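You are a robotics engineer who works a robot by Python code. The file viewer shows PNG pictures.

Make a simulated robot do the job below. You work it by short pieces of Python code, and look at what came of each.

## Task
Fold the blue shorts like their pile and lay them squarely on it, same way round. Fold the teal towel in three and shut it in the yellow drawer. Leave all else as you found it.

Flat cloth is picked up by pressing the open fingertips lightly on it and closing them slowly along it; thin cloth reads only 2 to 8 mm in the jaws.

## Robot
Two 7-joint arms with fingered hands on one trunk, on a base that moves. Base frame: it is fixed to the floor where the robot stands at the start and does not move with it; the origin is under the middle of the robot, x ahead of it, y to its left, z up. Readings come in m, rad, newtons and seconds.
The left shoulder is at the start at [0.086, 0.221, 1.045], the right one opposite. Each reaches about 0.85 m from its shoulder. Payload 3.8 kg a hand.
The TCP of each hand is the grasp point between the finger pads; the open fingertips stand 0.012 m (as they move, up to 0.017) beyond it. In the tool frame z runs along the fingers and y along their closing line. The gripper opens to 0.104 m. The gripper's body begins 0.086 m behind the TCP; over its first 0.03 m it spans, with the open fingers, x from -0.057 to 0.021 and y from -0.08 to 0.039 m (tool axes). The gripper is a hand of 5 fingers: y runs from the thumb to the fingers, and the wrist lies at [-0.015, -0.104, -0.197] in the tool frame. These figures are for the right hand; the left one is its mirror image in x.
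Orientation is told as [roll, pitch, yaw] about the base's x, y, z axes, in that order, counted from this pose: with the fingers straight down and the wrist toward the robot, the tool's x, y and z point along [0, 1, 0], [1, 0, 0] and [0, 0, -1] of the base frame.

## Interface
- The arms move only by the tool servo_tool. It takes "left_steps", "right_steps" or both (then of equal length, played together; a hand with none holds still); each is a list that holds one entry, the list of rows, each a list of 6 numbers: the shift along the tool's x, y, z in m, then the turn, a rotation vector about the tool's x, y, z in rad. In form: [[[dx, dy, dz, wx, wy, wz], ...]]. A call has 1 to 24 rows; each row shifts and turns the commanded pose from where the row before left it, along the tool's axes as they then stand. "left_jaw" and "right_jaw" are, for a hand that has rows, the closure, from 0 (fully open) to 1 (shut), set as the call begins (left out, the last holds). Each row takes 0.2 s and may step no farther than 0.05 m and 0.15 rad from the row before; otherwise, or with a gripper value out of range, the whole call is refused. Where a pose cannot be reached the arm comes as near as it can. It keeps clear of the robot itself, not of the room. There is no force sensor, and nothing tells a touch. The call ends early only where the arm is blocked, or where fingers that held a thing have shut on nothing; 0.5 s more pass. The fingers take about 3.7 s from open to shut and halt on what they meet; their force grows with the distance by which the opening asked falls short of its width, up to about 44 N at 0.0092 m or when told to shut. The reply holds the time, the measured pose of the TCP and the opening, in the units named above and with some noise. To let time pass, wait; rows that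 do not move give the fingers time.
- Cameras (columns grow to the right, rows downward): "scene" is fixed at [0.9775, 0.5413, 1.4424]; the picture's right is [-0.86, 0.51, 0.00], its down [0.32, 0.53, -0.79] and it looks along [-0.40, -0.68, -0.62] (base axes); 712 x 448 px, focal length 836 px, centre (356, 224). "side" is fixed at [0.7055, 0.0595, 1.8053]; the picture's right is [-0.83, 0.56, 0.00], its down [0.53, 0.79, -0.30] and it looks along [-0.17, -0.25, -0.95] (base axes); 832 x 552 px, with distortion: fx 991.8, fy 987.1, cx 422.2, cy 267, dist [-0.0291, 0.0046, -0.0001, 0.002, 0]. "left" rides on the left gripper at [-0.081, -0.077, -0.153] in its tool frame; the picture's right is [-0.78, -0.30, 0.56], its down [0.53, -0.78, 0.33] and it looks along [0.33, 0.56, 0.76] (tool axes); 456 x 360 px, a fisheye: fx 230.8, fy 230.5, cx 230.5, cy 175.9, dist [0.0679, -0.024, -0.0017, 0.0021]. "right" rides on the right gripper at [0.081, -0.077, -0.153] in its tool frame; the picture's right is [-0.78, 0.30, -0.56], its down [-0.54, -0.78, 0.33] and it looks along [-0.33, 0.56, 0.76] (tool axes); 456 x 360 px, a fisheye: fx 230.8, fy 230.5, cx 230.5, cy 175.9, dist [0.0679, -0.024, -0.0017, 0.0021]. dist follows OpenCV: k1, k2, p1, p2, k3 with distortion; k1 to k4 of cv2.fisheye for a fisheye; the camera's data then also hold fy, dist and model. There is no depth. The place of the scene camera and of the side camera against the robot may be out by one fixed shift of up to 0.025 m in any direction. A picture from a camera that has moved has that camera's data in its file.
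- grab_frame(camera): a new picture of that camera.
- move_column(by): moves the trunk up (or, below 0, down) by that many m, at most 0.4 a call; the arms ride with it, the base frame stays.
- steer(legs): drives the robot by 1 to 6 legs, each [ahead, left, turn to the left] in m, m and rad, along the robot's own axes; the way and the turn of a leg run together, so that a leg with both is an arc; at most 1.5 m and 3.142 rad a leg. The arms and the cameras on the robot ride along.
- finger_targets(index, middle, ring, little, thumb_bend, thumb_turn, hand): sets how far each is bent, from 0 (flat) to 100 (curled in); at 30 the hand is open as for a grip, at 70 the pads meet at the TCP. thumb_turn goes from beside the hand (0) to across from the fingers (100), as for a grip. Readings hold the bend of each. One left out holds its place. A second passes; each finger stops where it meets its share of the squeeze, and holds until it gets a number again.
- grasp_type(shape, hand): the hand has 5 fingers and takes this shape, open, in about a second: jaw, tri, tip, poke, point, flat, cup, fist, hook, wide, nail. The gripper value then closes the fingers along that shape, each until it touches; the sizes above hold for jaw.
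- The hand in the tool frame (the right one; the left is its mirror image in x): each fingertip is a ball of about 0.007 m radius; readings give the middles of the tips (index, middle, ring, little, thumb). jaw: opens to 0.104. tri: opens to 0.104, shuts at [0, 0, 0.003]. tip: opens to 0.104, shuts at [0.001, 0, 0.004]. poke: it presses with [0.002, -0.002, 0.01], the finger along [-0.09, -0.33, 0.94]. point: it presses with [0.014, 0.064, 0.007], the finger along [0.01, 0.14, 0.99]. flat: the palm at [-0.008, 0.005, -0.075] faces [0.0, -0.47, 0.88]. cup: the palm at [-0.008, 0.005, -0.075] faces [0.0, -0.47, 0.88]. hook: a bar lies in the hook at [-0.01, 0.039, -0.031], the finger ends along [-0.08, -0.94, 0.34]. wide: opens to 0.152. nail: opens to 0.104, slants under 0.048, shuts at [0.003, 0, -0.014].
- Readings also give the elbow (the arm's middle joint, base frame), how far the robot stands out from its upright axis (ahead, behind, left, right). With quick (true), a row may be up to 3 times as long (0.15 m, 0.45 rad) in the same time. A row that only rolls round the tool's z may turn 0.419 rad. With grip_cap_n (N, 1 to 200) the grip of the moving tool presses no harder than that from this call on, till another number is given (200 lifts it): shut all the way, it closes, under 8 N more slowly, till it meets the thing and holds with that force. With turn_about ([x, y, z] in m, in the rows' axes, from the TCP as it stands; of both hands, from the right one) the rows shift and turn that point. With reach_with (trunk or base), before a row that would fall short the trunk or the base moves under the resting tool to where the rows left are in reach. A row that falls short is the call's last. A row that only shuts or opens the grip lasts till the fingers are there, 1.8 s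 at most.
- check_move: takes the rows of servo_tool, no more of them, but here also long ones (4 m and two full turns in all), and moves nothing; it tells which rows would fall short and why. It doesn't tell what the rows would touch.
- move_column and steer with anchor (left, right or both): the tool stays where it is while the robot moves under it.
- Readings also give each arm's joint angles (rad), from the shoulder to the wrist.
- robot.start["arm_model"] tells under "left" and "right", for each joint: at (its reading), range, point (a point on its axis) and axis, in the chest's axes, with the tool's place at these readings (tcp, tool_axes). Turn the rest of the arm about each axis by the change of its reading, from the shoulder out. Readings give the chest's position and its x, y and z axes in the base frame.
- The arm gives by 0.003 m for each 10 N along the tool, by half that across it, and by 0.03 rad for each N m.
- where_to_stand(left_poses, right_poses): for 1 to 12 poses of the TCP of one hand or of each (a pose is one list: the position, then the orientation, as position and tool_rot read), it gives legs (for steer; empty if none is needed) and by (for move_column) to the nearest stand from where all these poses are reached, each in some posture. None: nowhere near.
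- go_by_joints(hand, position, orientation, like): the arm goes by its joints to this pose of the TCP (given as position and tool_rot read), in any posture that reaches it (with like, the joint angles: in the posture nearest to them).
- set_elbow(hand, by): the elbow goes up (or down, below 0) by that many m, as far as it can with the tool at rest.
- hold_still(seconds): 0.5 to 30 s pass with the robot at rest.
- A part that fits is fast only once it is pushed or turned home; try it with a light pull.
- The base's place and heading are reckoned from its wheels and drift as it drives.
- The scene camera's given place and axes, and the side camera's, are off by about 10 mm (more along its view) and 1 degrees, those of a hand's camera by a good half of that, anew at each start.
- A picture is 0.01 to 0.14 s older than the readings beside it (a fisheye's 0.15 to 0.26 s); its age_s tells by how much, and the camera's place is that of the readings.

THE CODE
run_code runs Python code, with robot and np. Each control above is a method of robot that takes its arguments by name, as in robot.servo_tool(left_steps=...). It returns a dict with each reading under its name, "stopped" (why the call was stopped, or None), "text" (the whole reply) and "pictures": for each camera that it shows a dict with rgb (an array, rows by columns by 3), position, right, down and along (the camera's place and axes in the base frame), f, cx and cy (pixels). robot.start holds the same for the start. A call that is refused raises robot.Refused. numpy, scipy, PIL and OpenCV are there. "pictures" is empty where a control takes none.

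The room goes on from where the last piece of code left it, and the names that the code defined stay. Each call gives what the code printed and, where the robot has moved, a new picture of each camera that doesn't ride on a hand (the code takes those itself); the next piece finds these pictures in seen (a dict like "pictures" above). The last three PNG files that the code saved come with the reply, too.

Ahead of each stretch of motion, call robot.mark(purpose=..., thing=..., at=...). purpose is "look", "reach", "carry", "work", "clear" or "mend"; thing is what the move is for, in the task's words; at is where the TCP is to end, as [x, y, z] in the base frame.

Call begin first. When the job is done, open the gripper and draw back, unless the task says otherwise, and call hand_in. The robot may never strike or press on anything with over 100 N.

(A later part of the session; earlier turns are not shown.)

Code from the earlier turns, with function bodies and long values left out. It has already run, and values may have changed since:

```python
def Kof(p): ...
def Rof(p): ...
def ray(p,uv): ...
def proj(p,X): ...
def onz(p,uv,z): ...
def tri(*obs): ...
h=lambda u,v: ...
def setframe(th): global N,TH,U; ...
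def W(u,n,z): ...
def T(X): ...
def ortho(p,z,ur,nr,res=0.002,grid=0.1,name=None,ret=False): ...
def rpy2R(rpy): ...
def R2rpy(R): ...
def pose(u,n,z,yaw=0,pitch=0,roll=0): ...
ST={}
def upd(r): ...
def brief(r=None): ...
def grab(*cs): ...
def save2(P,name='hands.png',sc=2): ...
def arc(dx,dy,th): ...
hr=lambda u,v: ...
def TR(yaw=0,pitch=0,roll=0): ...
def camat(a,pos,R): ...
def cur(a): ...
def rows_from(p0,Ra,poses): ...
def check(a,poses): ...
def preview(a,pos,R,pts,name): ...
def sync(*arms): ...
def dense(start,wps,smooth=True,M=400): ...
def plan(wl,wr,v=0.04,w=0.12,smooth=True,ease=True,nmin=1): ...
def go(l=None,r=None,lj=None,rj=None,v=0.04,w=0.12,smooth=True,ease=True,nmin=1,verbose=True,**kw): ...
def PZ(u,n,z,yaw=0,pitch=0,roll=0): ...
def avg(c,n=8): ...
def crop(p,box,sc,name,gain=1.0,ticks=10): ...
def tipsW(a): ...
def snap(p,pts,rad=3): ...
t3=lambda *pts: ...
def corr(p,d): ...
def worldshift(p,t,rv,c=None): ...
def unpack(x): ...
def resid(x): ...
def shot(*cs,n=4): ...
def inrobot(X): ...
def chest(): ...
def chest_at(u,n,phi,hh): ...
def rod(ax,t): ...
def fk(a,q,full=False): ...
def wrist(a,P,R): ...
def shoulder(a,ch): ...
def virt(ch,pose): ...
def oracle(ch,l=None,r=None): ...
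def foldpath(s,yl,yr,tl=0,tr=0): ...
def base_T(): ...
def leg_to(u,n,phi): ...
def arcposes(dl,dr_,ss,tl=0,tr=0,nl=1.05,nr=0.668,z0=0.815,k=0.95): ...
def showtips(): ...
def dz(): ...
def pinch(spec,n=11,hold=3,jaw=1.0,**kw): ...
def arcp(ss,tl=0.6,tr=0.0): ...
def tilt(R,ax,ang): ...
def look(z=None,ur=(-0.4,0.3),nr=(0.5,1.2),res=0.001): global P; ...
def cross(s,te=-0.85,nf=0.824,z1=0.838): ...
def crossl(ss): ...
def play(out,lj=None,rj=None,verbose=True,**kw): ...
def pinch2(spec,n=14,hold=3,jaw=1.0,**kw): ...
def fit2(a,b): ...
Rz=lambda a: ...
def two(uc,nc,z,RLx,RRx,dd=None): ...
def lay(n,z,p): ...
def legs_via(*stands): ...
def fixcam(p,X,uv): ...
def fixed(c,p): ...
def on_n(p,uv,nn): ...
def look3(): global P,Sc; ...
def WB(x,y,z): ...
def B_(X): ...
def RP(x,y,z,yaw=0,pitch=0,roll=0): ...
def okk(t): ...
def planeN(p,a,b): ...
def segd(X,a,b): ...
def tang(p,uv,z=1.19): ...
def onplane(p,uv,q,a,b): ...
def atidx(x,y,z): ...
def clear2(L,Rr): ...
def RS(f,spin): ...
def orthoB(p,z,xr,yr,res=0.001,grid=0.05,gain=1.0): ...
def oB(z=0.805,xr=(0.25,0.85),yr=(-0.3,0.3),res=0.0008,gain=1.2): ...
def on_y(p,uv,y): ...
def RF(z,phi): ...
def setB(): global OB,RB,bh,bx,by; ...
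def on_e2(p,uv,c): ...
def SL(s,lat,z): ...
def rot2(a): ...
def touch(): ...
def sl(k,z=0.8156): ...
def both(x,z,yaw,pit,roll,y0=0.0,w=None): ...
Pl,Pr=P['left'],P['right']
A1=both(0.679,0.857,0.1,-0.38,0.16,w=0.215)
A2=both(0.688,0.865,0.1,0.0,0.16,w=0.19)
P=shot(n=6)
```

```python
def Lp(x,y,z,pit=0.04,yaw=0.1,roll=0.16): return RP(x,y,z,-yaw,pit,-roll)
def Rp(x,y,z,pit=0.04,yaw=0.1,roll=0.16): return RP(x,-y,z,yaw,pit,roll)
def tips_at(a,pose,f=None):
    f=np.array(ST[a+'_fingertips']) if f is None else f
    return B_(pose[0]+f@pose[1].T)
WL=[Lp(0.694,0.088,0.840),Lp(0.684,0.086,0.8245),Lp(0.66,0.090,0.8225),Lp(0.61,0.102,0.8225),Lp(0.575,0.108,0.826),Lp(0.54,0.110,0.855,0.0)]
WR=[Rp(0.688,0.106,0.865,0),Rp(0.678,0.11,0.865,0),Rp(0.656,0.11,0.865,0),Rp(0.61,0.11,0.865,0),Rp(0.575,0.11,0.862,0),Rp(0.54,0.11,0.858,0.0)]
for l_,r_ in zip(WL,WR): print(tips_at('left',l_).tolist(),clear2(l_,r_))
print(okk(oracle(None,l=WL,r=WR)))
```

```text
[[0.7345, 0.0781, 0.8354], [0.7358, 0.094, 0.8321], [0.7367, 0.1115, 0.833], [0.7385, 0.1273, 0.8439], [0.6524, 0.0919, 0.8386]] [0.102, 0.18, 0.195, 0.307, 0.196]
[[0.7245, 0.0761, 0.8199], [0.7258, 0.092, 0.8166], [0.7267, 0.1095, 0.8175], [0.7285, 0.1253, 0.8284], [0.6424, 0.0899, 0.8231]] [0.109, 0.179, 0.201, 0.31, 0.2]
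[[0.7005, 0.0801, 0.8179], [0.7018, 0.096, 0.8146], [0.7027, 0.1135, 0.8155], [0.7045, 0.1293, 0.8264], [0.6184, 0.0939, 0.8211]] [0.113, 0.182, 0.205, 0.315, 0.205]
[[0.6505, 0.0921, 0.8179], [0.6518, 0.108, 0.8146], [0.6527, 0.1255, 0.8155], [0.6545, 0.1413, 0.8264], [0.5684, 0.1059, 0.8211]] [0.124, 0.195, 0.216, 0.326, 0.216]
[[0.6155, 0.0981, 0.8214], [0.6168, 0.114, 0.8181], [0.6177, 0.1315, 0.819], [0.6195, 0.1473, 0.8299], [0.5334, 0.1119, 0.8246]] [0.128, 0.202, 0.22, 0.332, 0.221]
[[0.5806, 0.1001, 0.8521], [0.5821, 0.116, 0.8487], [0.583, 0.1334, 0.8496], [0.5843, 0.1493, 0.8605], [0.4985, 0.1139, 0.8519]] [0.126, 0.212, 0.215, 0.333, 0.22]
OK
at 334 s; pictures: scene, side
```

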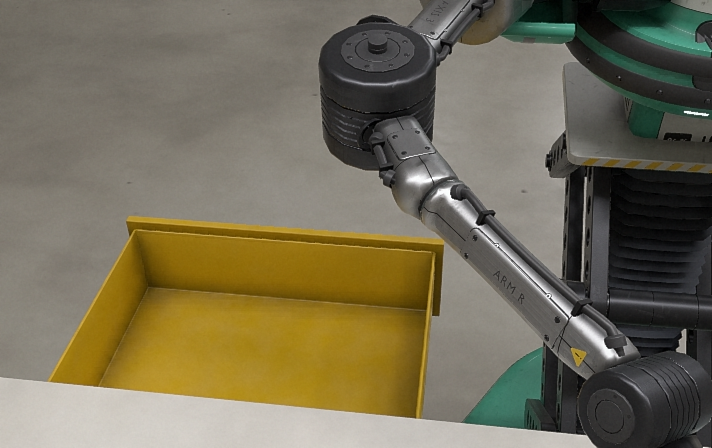

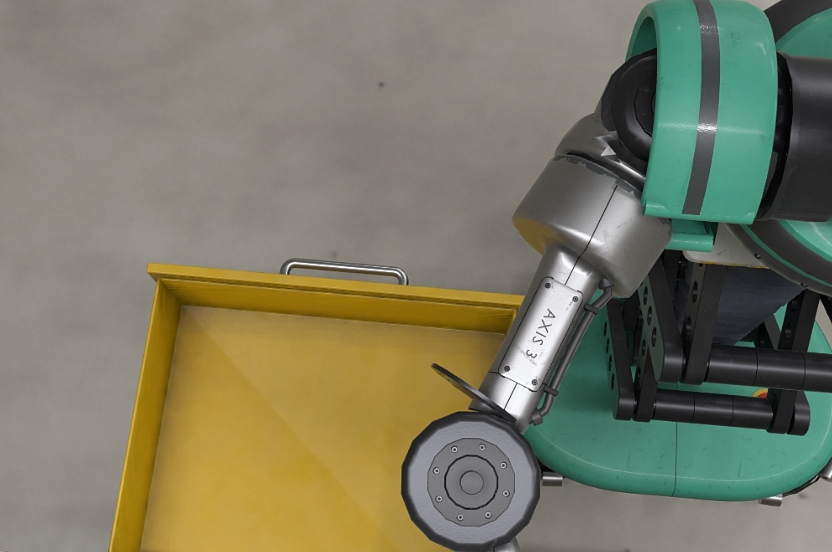

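```python
WL=[Lp(0.692,0.088,0.843),Lp(0.683,0.086,0.827),Lp(0.66,0.090,0.8255),Lp(0.61,0.102,0.8255)]
WR=WR[:4]
f0={a:np.array(ST[a+'_fingertips']) for a in('left','right')}
robot.mark(purpose='work',thing='teal towel',at=[float(v) for v in WL[-1][0]])
r=go(l=WL,r=WR,v=0.011,w=0.06)
touch()
P=shot(n=4); save2(P)
oB(0.81,(0.42,0.82),(-0.22,0.22),0.0005,1.2)
```

```text
t 337.0 stopped None base [0.1784, -0.0166, 0.877] baseT [0.1483 0.1006] chest [0.1498 0.1152 1.1385]
  left [0.0501 0.711  0.8258] rpy [-0.162   0.038  -0.1068] w 0.0692 elbow [-0.218   0.3683  0.9941] q [1.084, 0.616, -1.011, 1.573, 0.771, -1.141, 0.773]
  right [0.2612 0.7083 0.8642] rpy [ 0.162  -0.003   0.0922] w 0.0669 elbow [0.5519 0.3823 1.102 ] q [1.604, 0.761, -1.625, 1.655, 1.014, -0.915, 1.044]
  err left [0.001  0.     0.0003] [-0.     -0.0028 -0.0019]
  err right [ 0.     -0.0017 -0.0008] [ 0.0036 -0.     -0.003 ]
left dtips [[0.0, 0.0, 0.0], [0.0, 0.0, 0.0], [0.0, 0.0, 0.0], [0.0, 0.0, 0.0], [0.0, 0.0, 0.0]] z [0.8213 0.8179 0.8188 0.8297 0.8243] zerr 0.3
right dtips [[0.0, 0.0, 0.0], [0.0, 0.0, 0.0], [0.0, 0.0, 0.0], [0.0, 0.0, 0.0], [0.0, 0.0, 0.0]] z [0.8612 0.8579 0.8584 0.8702 0.8603] zerr -0.8
at 337 s; pictures: scene, side, hands.png, o.png
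```

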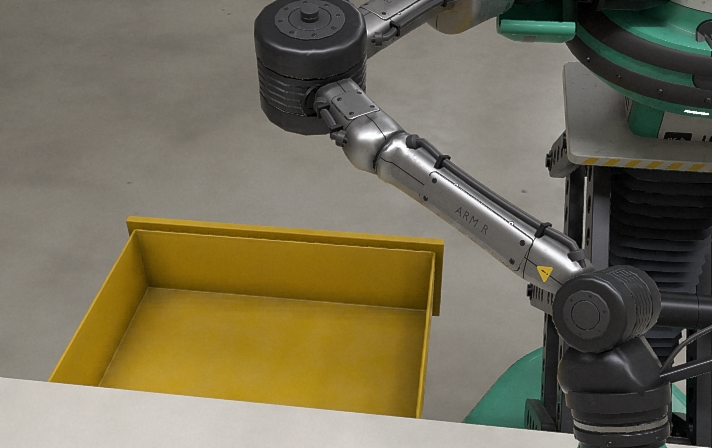

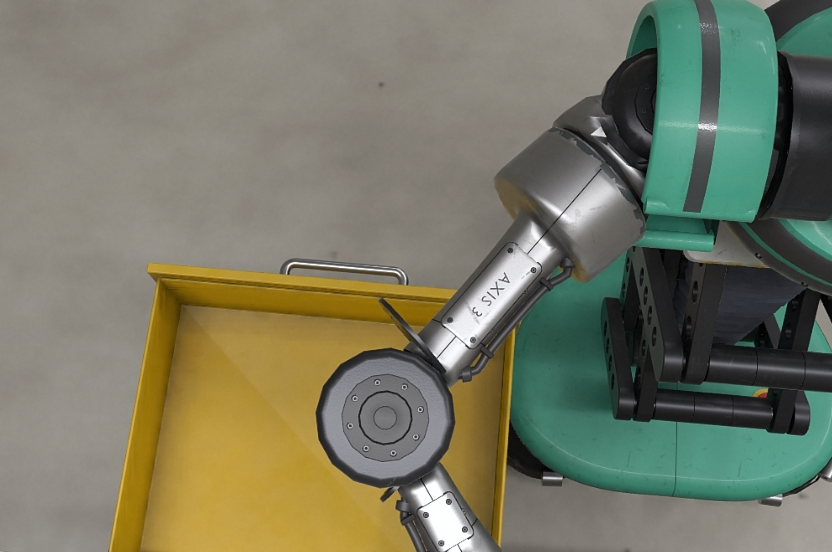

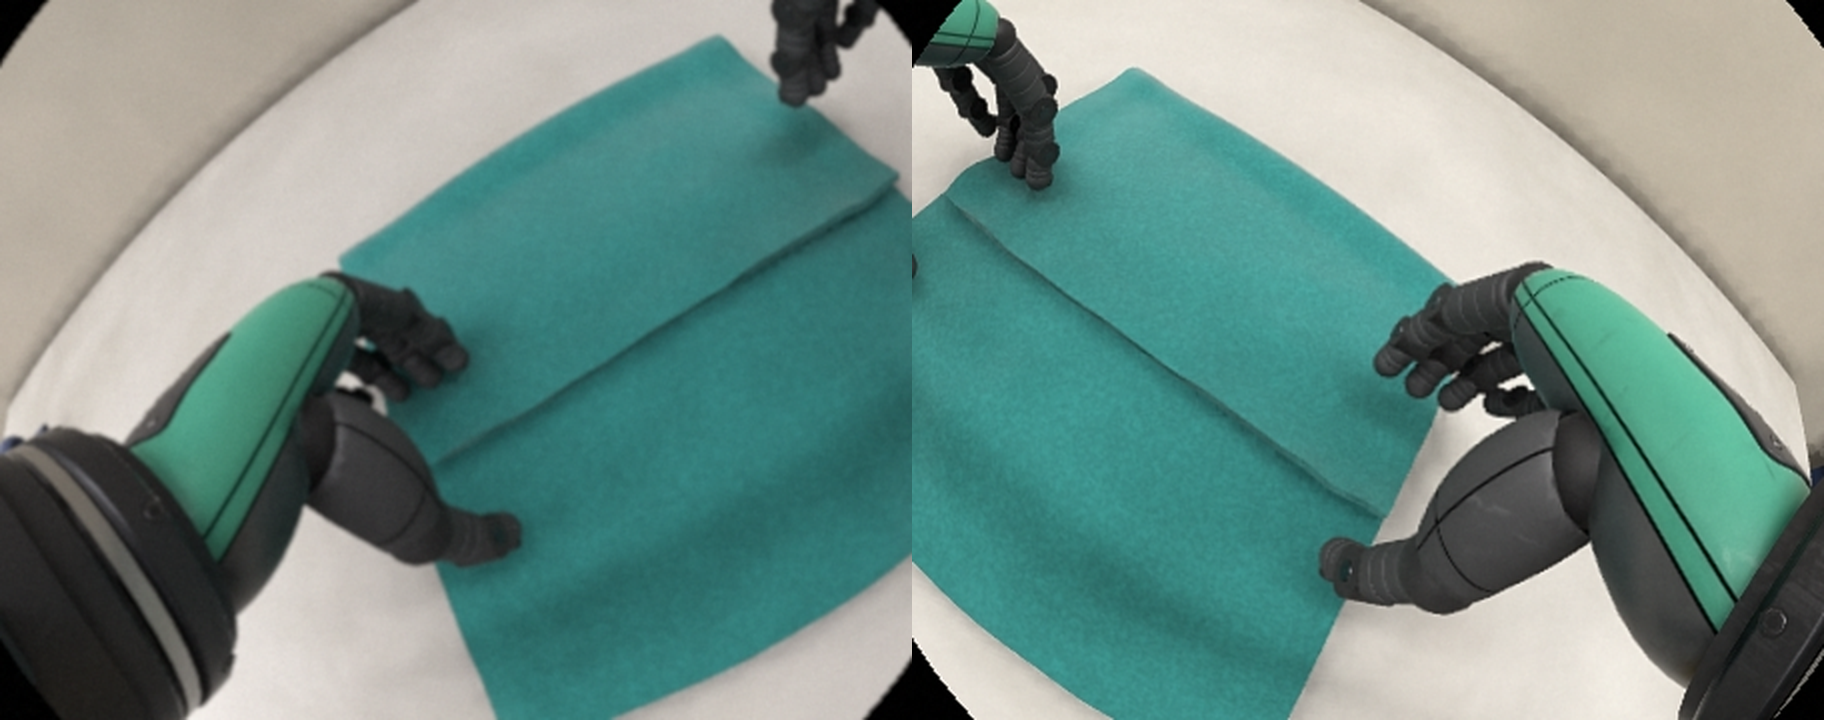

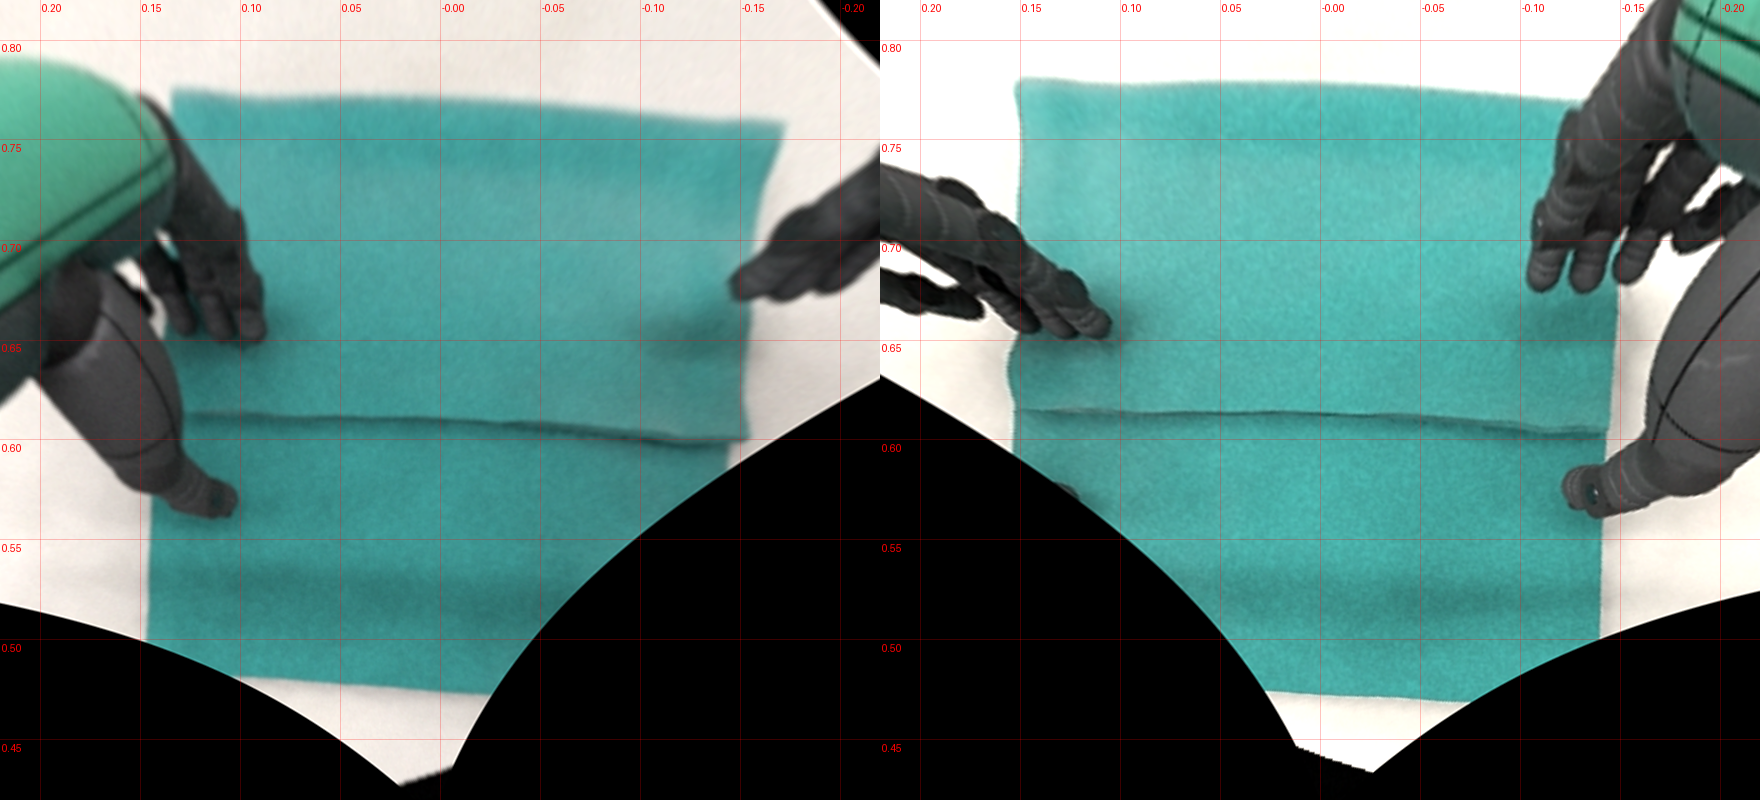

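```python
TO=np.array([0.474,0.003]); TA=-0.042
def TP(s,t,z,yaw=0,pit=0,roll=0):
    x=TO[0]+s*np.cos(TA)-t*np.sin(TA); y=TO[1]+s*np.sin(TA)+t*np.cos(TA)
    return RP(x,y,z,TA+yaw,pit,roll)
def T2(s,z,pit,yaw=0.1,roll=0.1,w=0.22,dzr=0.003,ds=0.0,t0=0.0): return TP(s+ds,t0+w/2,z,-yaw,pit,-roll),TP(s-ds,t0-w/2,z+dzr,yaw,pit,roll)
A1=(Lp(0.565,0.108,0.842,0.0,0.11,0.14),Rp(0.56,0.11,0.858,-0.02,0.09,0.14)); A2=T2(0.004,0.842,-0.06)
print(okk(oracle(None,l=[A1[0],A2[0]],r=[A1[1],A2[1]])),clear2(*A2))
robot.mark(purpose='reach',thing='teal towel',at=[float(v) for v in A2[1][0]])
r=go(l=[A1[0],A2[0]],r=[A1[1],A2[1]],lj=0.55,rj=0.55,v=0.02,w=0.08)
P=shot(n=5); save2(P)
oB(0.803,(0.38,0.80),(-0.22,0.22),0.0005,1.2)
for a in ('left','right'): print(a,B_(cur(a)[0]),B_(tipsW(a)).tolist(),ST[a+'_fingertips'])
```

```text
OK [0.108, 0.196, 0.199, 0.312, 0.22]
t 339.0 stopped None base [0.1784, -0.0166, 0.877] baseT [0.1483 0.1006] chest [0.1495 0.1159 1.1374]
  left [0.0379 0.5833 0.842 ] rpy [-0.103  -0.066  -0.1488] w 0.0465 elbow [-0.2922  0.2984  1.0002] q [0.899, 0.944, -1.016, 2.196, 0.572, -1.213, 1.038]
  right [0.2569 0.5711 0.8435] rpy [ 0.101  -0.059   0.0552] w 0.0459 elbow [0.5986 0.335  1.0898] q [1.525, 0.981, -1.688, 2.231, 0.613, -1.145, 1.454]
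  err left [ 0.0001 -0.0003  0.    ] [ 0.0018 -0.0065 -0.0022]
  err right [-0.0006 -0.0023 -0.0015] [-0.0002  0.0014  0.0021]
left [0.4823 0.1126 0.842 ] [[0.5119, 0.1017, 0.8403], [0.514, 0.119, 0.8387], [0.5167, 0.1356, 0.8412], [0.5207, 0.1505, 0.8521], [0.4513, 0.1166, 0.8364]] [[-0.0061, 0.0307, 0.0044], [0.0114, 0.0302, 0.0042], [0.0278, 0.0307, 0.0], [0.042, 0.0332, -0.0123], [-0.0001, -0.0315, 0.0036]]
right [ 0.4711 -0.1065  0.8435] [[0.5004, -0.098, 0.8424], [0.5022, -0.1158, 0.8401], [0.5038, -0.1324, 0.8412], [0.5062, -0.147, 0.8531], [0.44, -0.108, 0.8387]] [[0.0064, 0.0297, 0.0035], [-0.0116, 0.0302, 0.004], [-0.0281, 0.0309, 0.0013], [-0.0416, 0.0331, -0.0119], [0.0, -0.0314, 0.003]]
at 339 s; pictures: scene, side, hands.png, o.png
```

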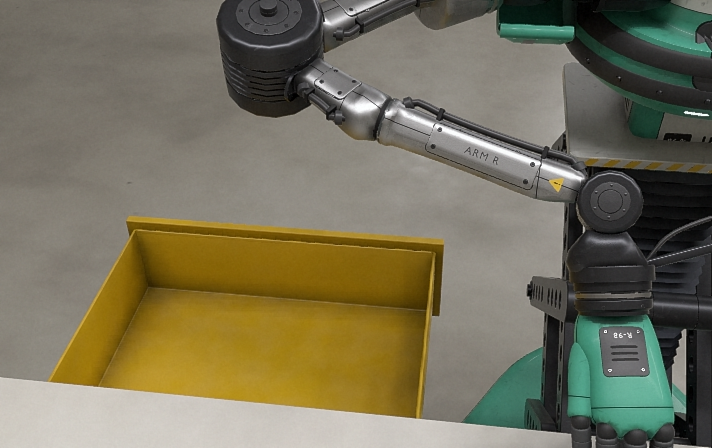

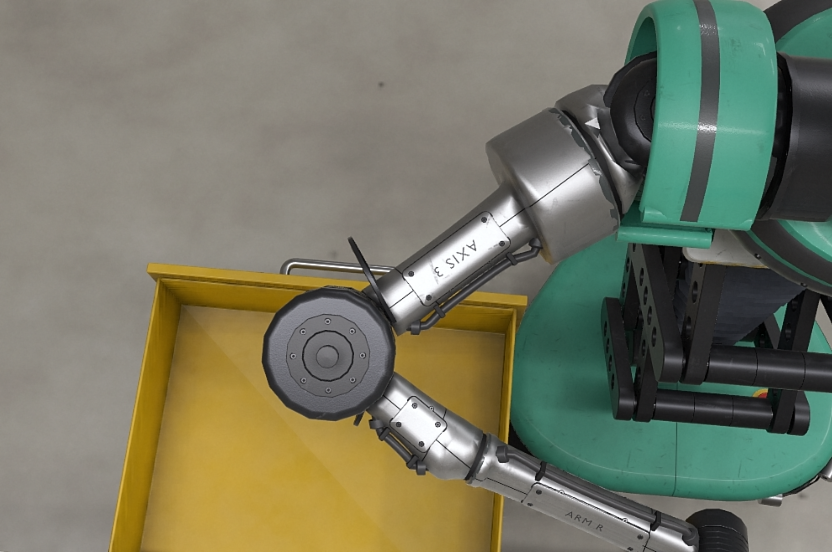

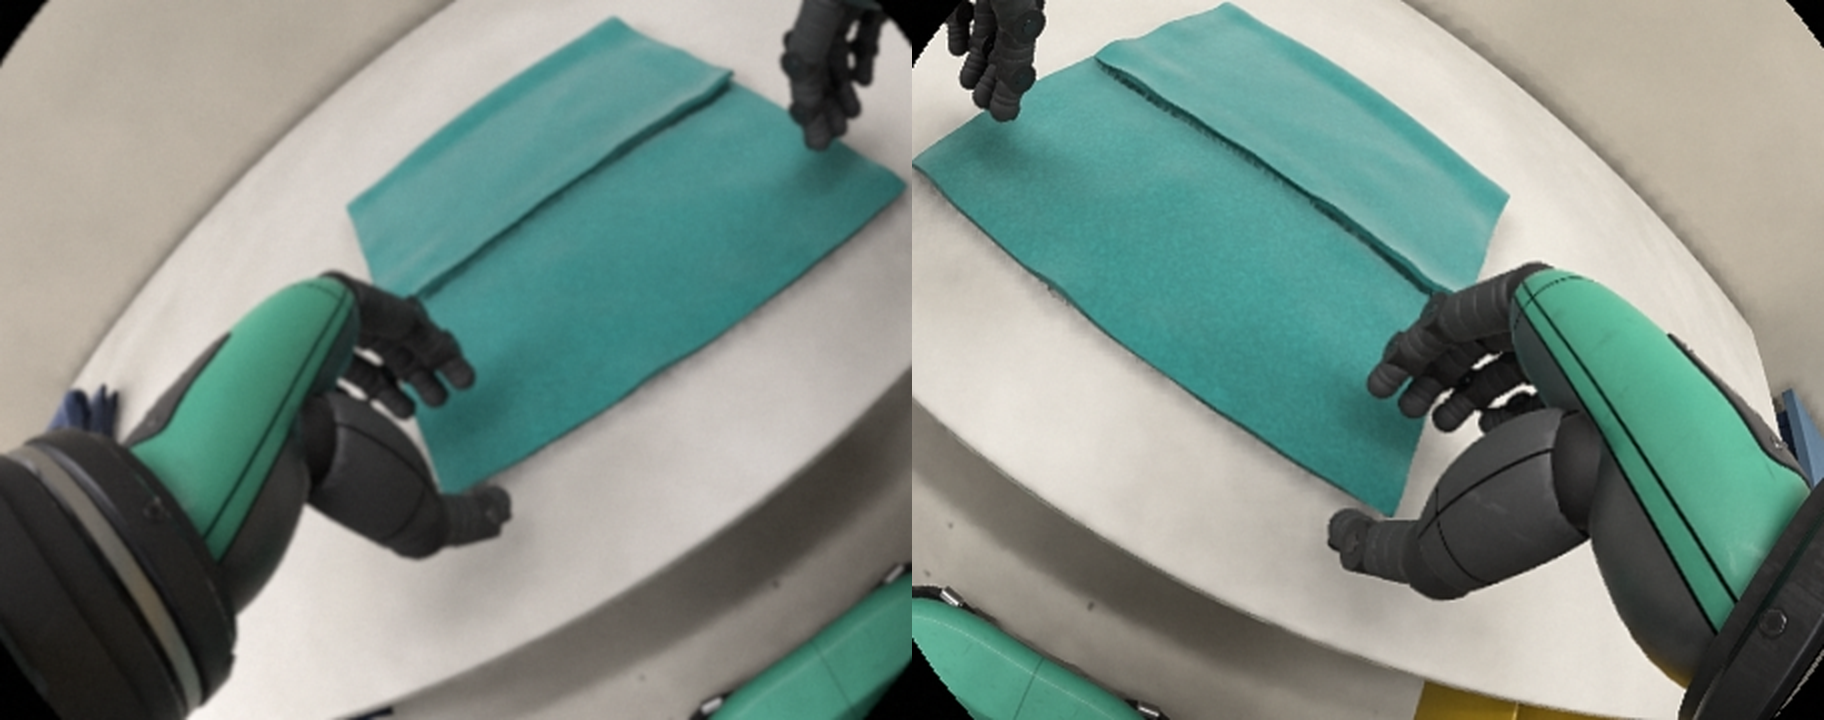

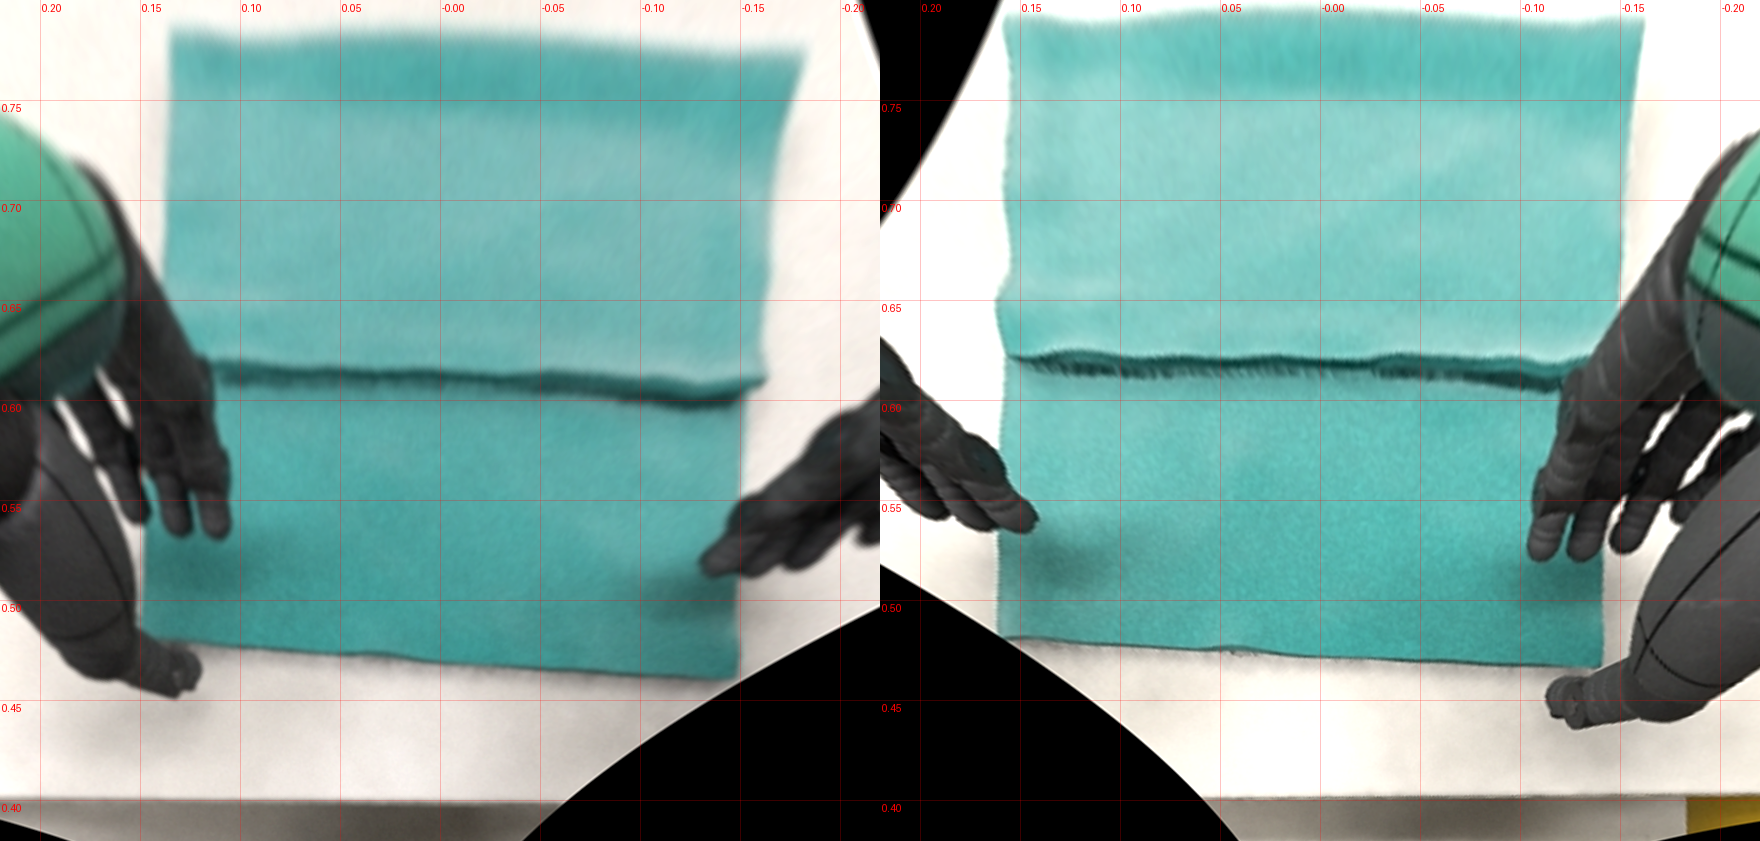

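```python
f0={a:np.array(ST[a+'_fingertips']) for a in('left','right')}
L=TP(0.0055,0.11,0.8118,-0.1,-0.055,-0.1); Rr=TP(0.0085,-0.11,0.8155,0.1,-0.06,0.1)
robot.mark(purpose='reach',thing='teal towel',at=[float(v) for v in Rr[0]])
r=go(l=[L],r=[Rr],v=0.007)
touch()
```

```text
t 340.7 stopped None base [0.1784, -0.0166, 0.877] baseT [0.1483 0.1006] chest [0.1498 0.1147 1.1376]
  left [0.0383 0.5842 0.8129] rpy [-0.103  -0.059  -0.1508] w 0.0465 elbow [-0.2883  0.295   0.9911] q [0.853, 0.927, -1.042, 2.145, 0.515, -1.161, 1.04]
  right [0.2572 0.5758 0.8184] rpy [ 0.101  -0.057   0.0552] w 0.0465 elbow [0.5945 0.3371 1.0791] q [1.471, 0.958, -1.703, 2.176, 0.553, -1.105, 1.466]
  err left [ 0.0005 -0.001   0.0011] [ 0.0005 -0.005  -0.0042]
  err right [-0.0005 -0.0021  0.0029] [-0.0018  0.0026  0.0021]
left dtips [[0.0, 0.0, 0.0], [-0.4, -0.3, -0.5], [0.0, 0.0, 0.0], [0.0, 0.0, 0.0], [0.0, 0.0, 0.0]] z [0.811  0.8099 0.8119 0.8228 0.8075] zerr 1.1
right dtips [[0.0, 0.0, 0.0], [1.0, -0.5, -0.9], [0.0, 0.0, 0.0], [0.0, 0.0, 0.0], [0.0, 0.0, 0.0]] z [0.8173 0.8159 0.816  0.8279 0.8136] zerr 2.9
at 341 s; pictures: scene, side
```

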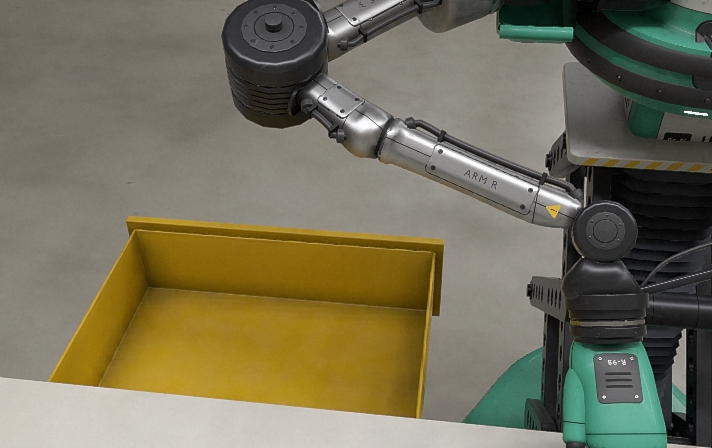

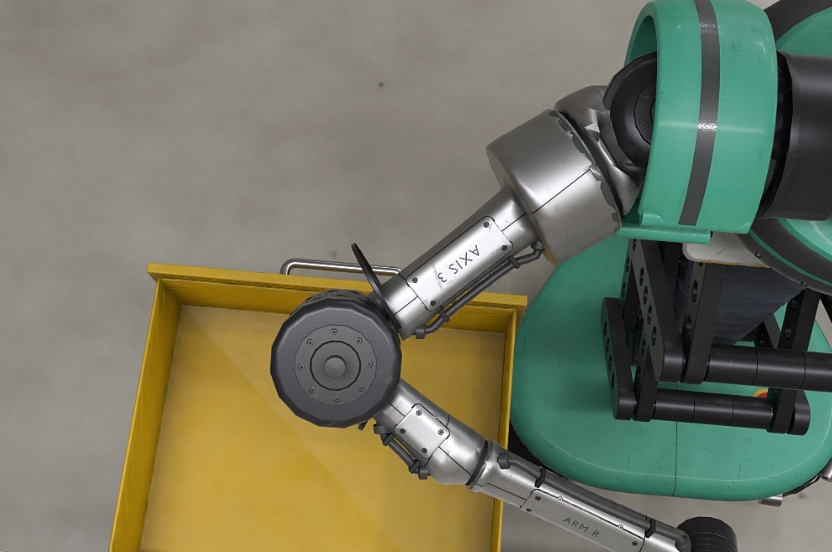

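```python
out={'left':[],'right':[]}
n=10
for i in range(1,n+4):
    k=min(i/n,1); q=min(i/2,1)
    out['left'].append(TP(0.0055+0.023*k,0.11,0.8118-0.0012*q,-0.1,-0.055-0.035*q,-0.1))
    out['right'].append(TP(0.0085+0.023*k,-0.11,0.8155+0.0003*q,0.1,-0.06-0.04*q,0.1))
robot.mark(purpose='reach',thing='teal towel',at=[float(v) for v in out['right'][-1][0]])
r=play(out,lj=1.0,rj=1.0)
for a in ('left','right'): print(a,B_(cur(a)[0]),B_(tipsW(a)).tolist(),ST[a+'_fingertips'])
P=shot(n=5); save2(P)
```

```text
t 343.7 stopped None base [0.1784, -0.0166, 0.877] baseT [0.1483 0.1006] chest [0.1497 0.1142 1.1379]
  left [0.04   0.6075 0.8138] rpy [-0.103  -0.094  -0.1508] w 0.0 elbow [-0.2814  0.3021  0.987 ] q [0.867, 0.89, -1.038, 2.077, 0.499, -1.121, 1.014]
  right [0.258  0.5995 0.819 ] rpy [ 0.098  -0.105   0.0552] w 0.0 elbow [0.5895 0.3429 1.0792] q [1.482, 0.932, -1.716, 2.117, 0.513, -1.065, 1.471]
  err left [ 0.0011 -0.0007  0.0032] [ 0.0005 -0.005  -0.0043]
  err right [-0.0008 -0.0014  0.0032] [ 0.0028 -0.0046  0.0018]
left [0.5064 0.1106 0.8138] [[0.5109, 0.1038, 0.8101], [0.5112, 0.1204, 0.8093], [0.5092, 0.1386, 0.8108], [0.5124, 0.154, 0.821], [0.4957, 0.1114, 0.8096]] [[-0.0056, 0.005, 0.0048], [0.0108, 0.0029, 0.0037], [0.0282, -0.0016, 0.0], [0.0428, 0.0003, -0.0117], [-0.0005, -0.0111, 0.0032]]
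right [ 0.4995 -0.1074  0.819 ] [[0.4962, -0.1014, 0.8174], [0.5, -0.118, 0.815], [0.501, -0.1343, 0.8163], [0.5037, -0.1516, 0.8269], [0.5002, -0.1097, 0.8192]] [[0.0061, -0.0031, 0.0019], [-0.0109, -0.0005, 0.0029], [-0.027, -0.0004, 0.0], [-0.0434, 0.0024, -0.012], [-0.0023, 0.0006, -0.0004]]
at 344 s; pictures: scene, side, hands.png
```

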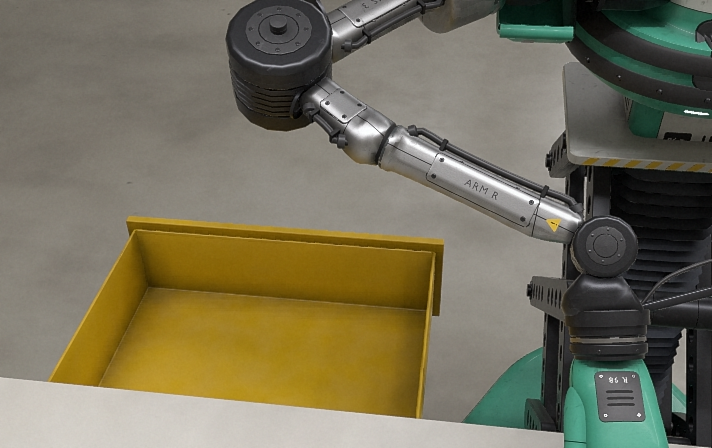

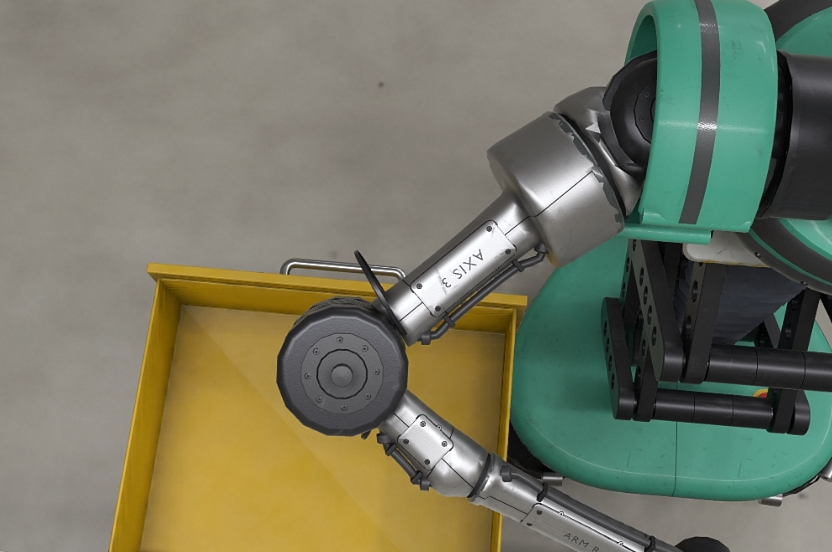

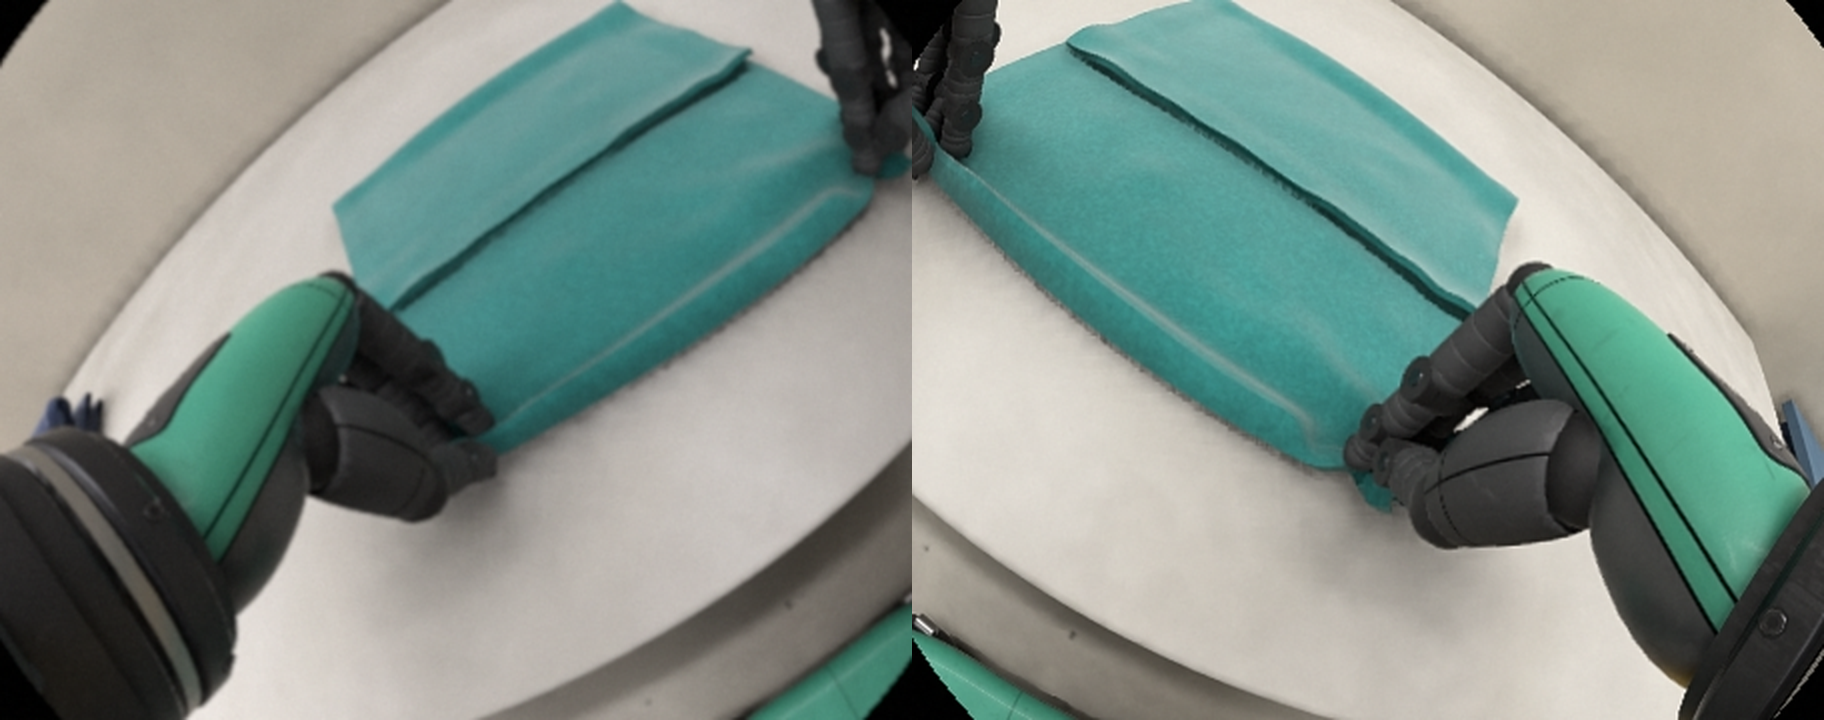

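```python
crop(P['right'],(160,160,300,290),9,'a.png',1.6,20)
crop(P['left'],(370,30,456,130),10,'b.png',1.6,20)
crop(P['right'],(0,30,90,130),10,'c.png',1.6,20)
print(ST['right_gripper_width'],{k:v for k,v in ST.items() if 'finger' in k or 'bend' in k})
```

```text
0.0 {'left_bend': [69.0, 71.0, 72.0, 72.0, 68.0, 100.0], 'left_fingertips': [[-0.0056, 0.005, 0.0048], [0.0108, 0.0029, 0.0037], [0.0282, -0.0016, 0.0], [0.0428, 0.0003, -0.0117], [-0.0005, -0.0111, 0.0032]], 'right_bend': [72.0, 72.0, 72.0, 72.0, 72.0, 100.0], 'right_fingertips': [[0.0061, -0.0031, 0.0019], [-0.0109, -0.0005, 0.0029], [-0.027, -0.0004, 0.0], [-0.0434, 0.0024, -0.012], [-0.0023, 0.0006, -0.0004]]}
at 344 s; pictures: a.png, b.png, c.png
```

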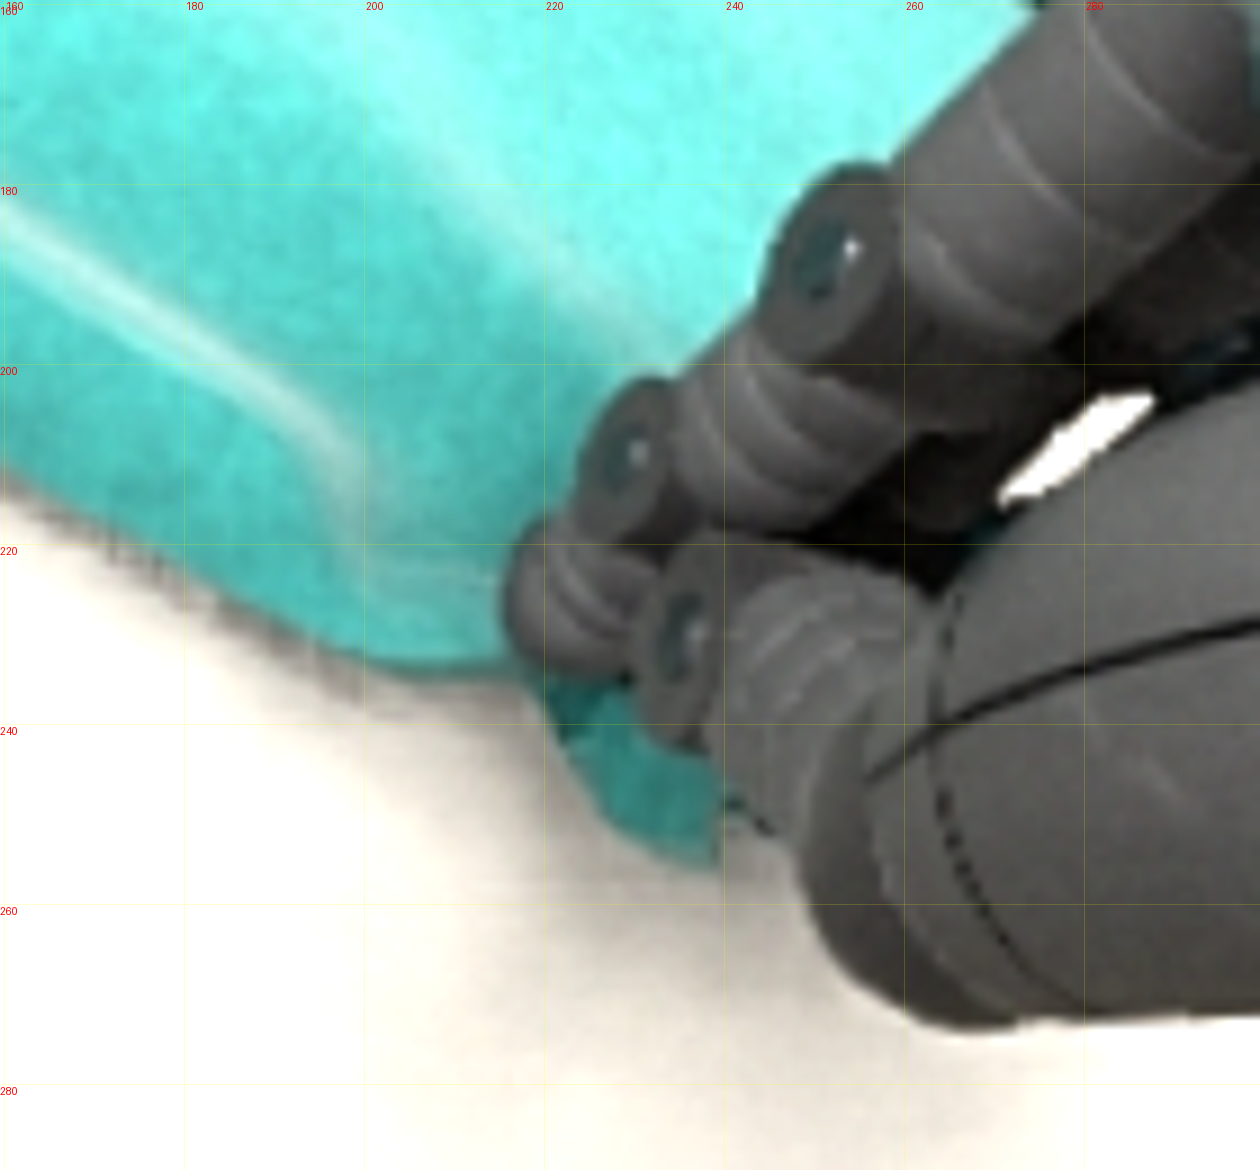

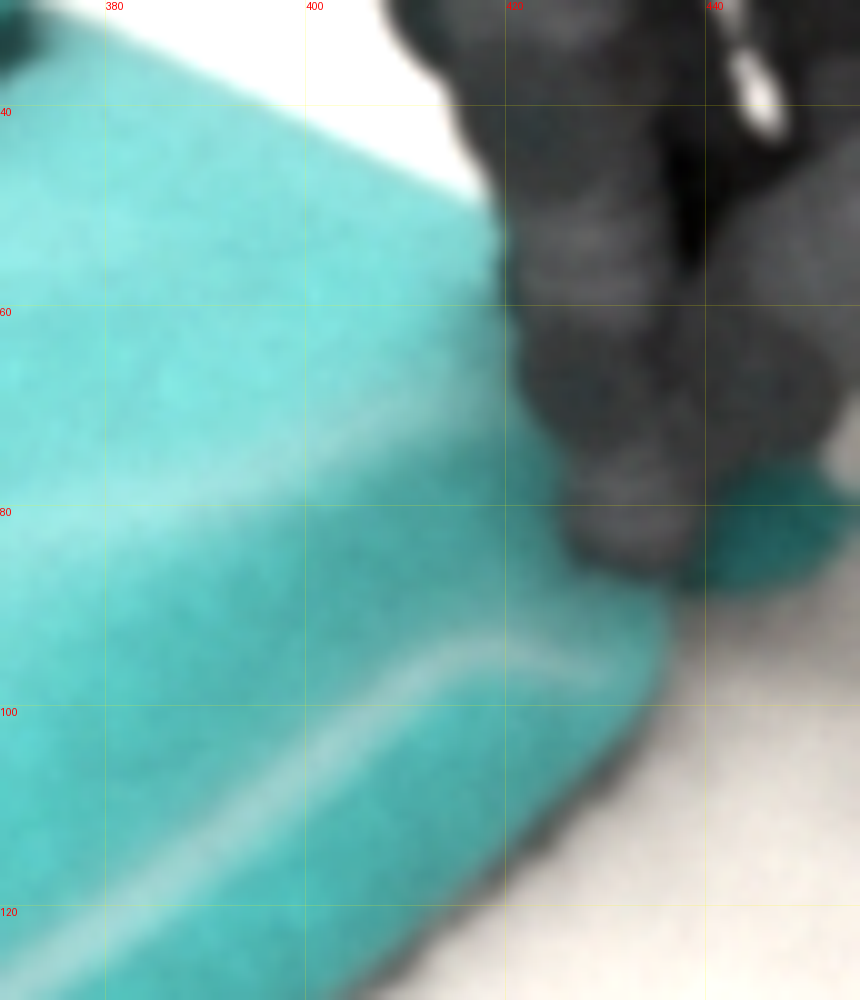

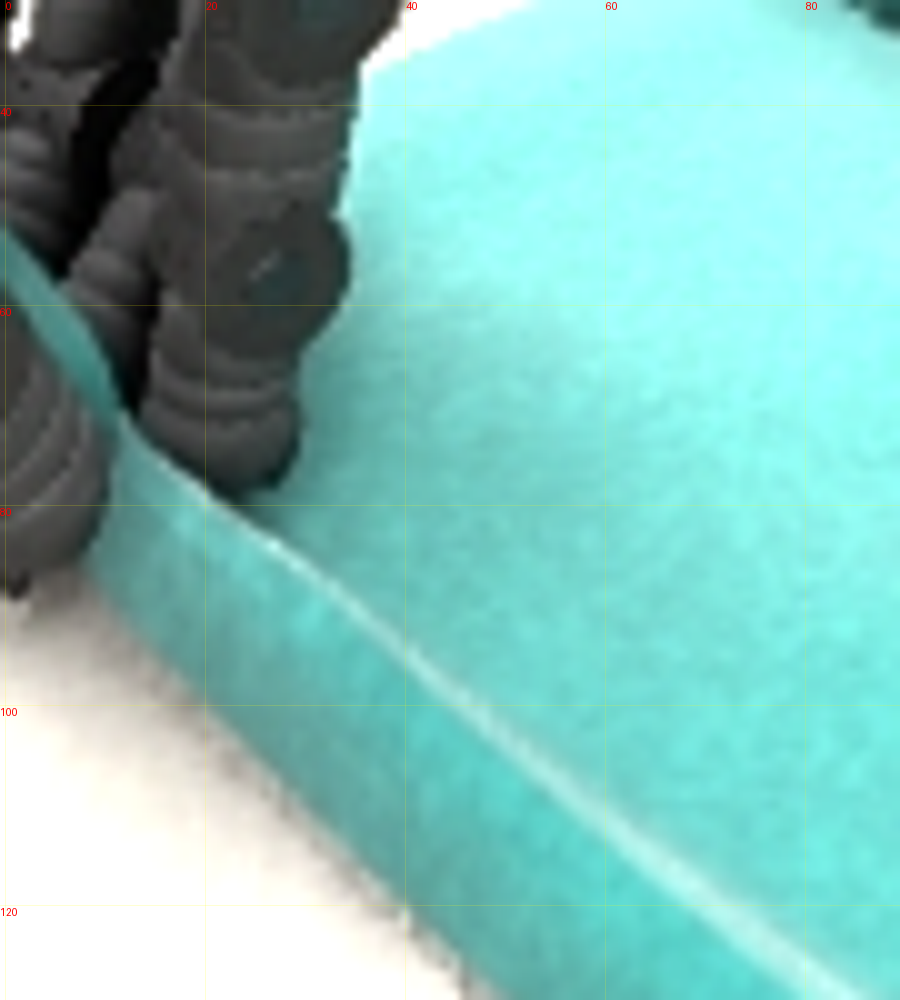

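```python
WR=[TP(0.029,-0.11,0.826,0.1,-0.1,0.1),TP(0.008,-0.104,0.828,0.1,-0.13,0.1)]
robot.mark(purpose='mend',thing='teal towel',at=[float(v) for v in WR[-1][0]])
out={'right':[TP(0.0315-0.0235*min(max(i-1,0)/7,1),-0.11+0.006*min(max(i-1,0)/7,1),0.8158+0.011*min(i/2,1),0.1,-0.1-0.03*min(i/8,1),0.1) for i in range(1,10)]}
r=play(out,rj=0.5)
for a in ('left','right'): print(a,B_(cur(a)[0]),B_(tipsW(a)).tolist(),ST[a+'_fingertips'])
P=shot(n=5); save2(P)
crop(P['right'],(130,150,300,300),7,'a.png',1.4,20)
```

```text
t 345.8 stopped None base [0.1784, -0.0166, 0.877] baseT [0.1483 0.1006] chest [0.1501 0.115  1.1379]
  left [0.0403 0.6083 0.8141] rpy [-0.103  -0.094  -0.1508] w 0.0 elbow [-0.2814  0.3021  0.987 ] q [0.869, 0.89, -1.037, 2.077, 0.499, -1.122, 1.014]
  right [0.2527 0.5762 0.8258] rpy [ 0.101  -0.135   0.0542] w 0.0515 elbow [0.5943 0.3355 1.076 ] q [1.457, 0.962, -1.71, 2.218, 0.436, -1.126, 1.529]
  err right [ 0.001  -0.0015 -0.001 ] [ 0.0046 -0.0022  0.0011]
left [0.5073 0.1103 0.8141] [[0.5101, 0.1026, 0.8106], [0.5109, 0.1207, 0.8097], [0.5099, 0.1377, 0.8103], [0.5133, 0.1536, 0.8213], [0.4962, 0.111, 0.8097]] [[-0.0067, 0.0036, 0.0046], [0.0113, 0.0017, 0.0034], [0.0278, -0.0017, 0.0008], [0.0428, 0.0003, -0.0117], [-0.0005, -0.0114, 0.0034]]
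right [ 0.4762 -0.1023  0.8258] [[0.5081, -0.0945, 0.8266], [0.5104, -0.1108, 0.8256], [0.5114, -0.1267, 0.8272], [0.5124, -0.143, 0.8383], [0.4428, -0.1033, 0.8185]] [[0.0055, 0.0322, 0.0041], [-0.011, 0.0333, 0.0036], [-0.0267, 0.0336, 0.0005], [-0.0418, 0.0351, -0.0121], [0.0006, -0.034, 0.0028]]
at 346 s; pictures: scene, side, hands.png, a.png
```

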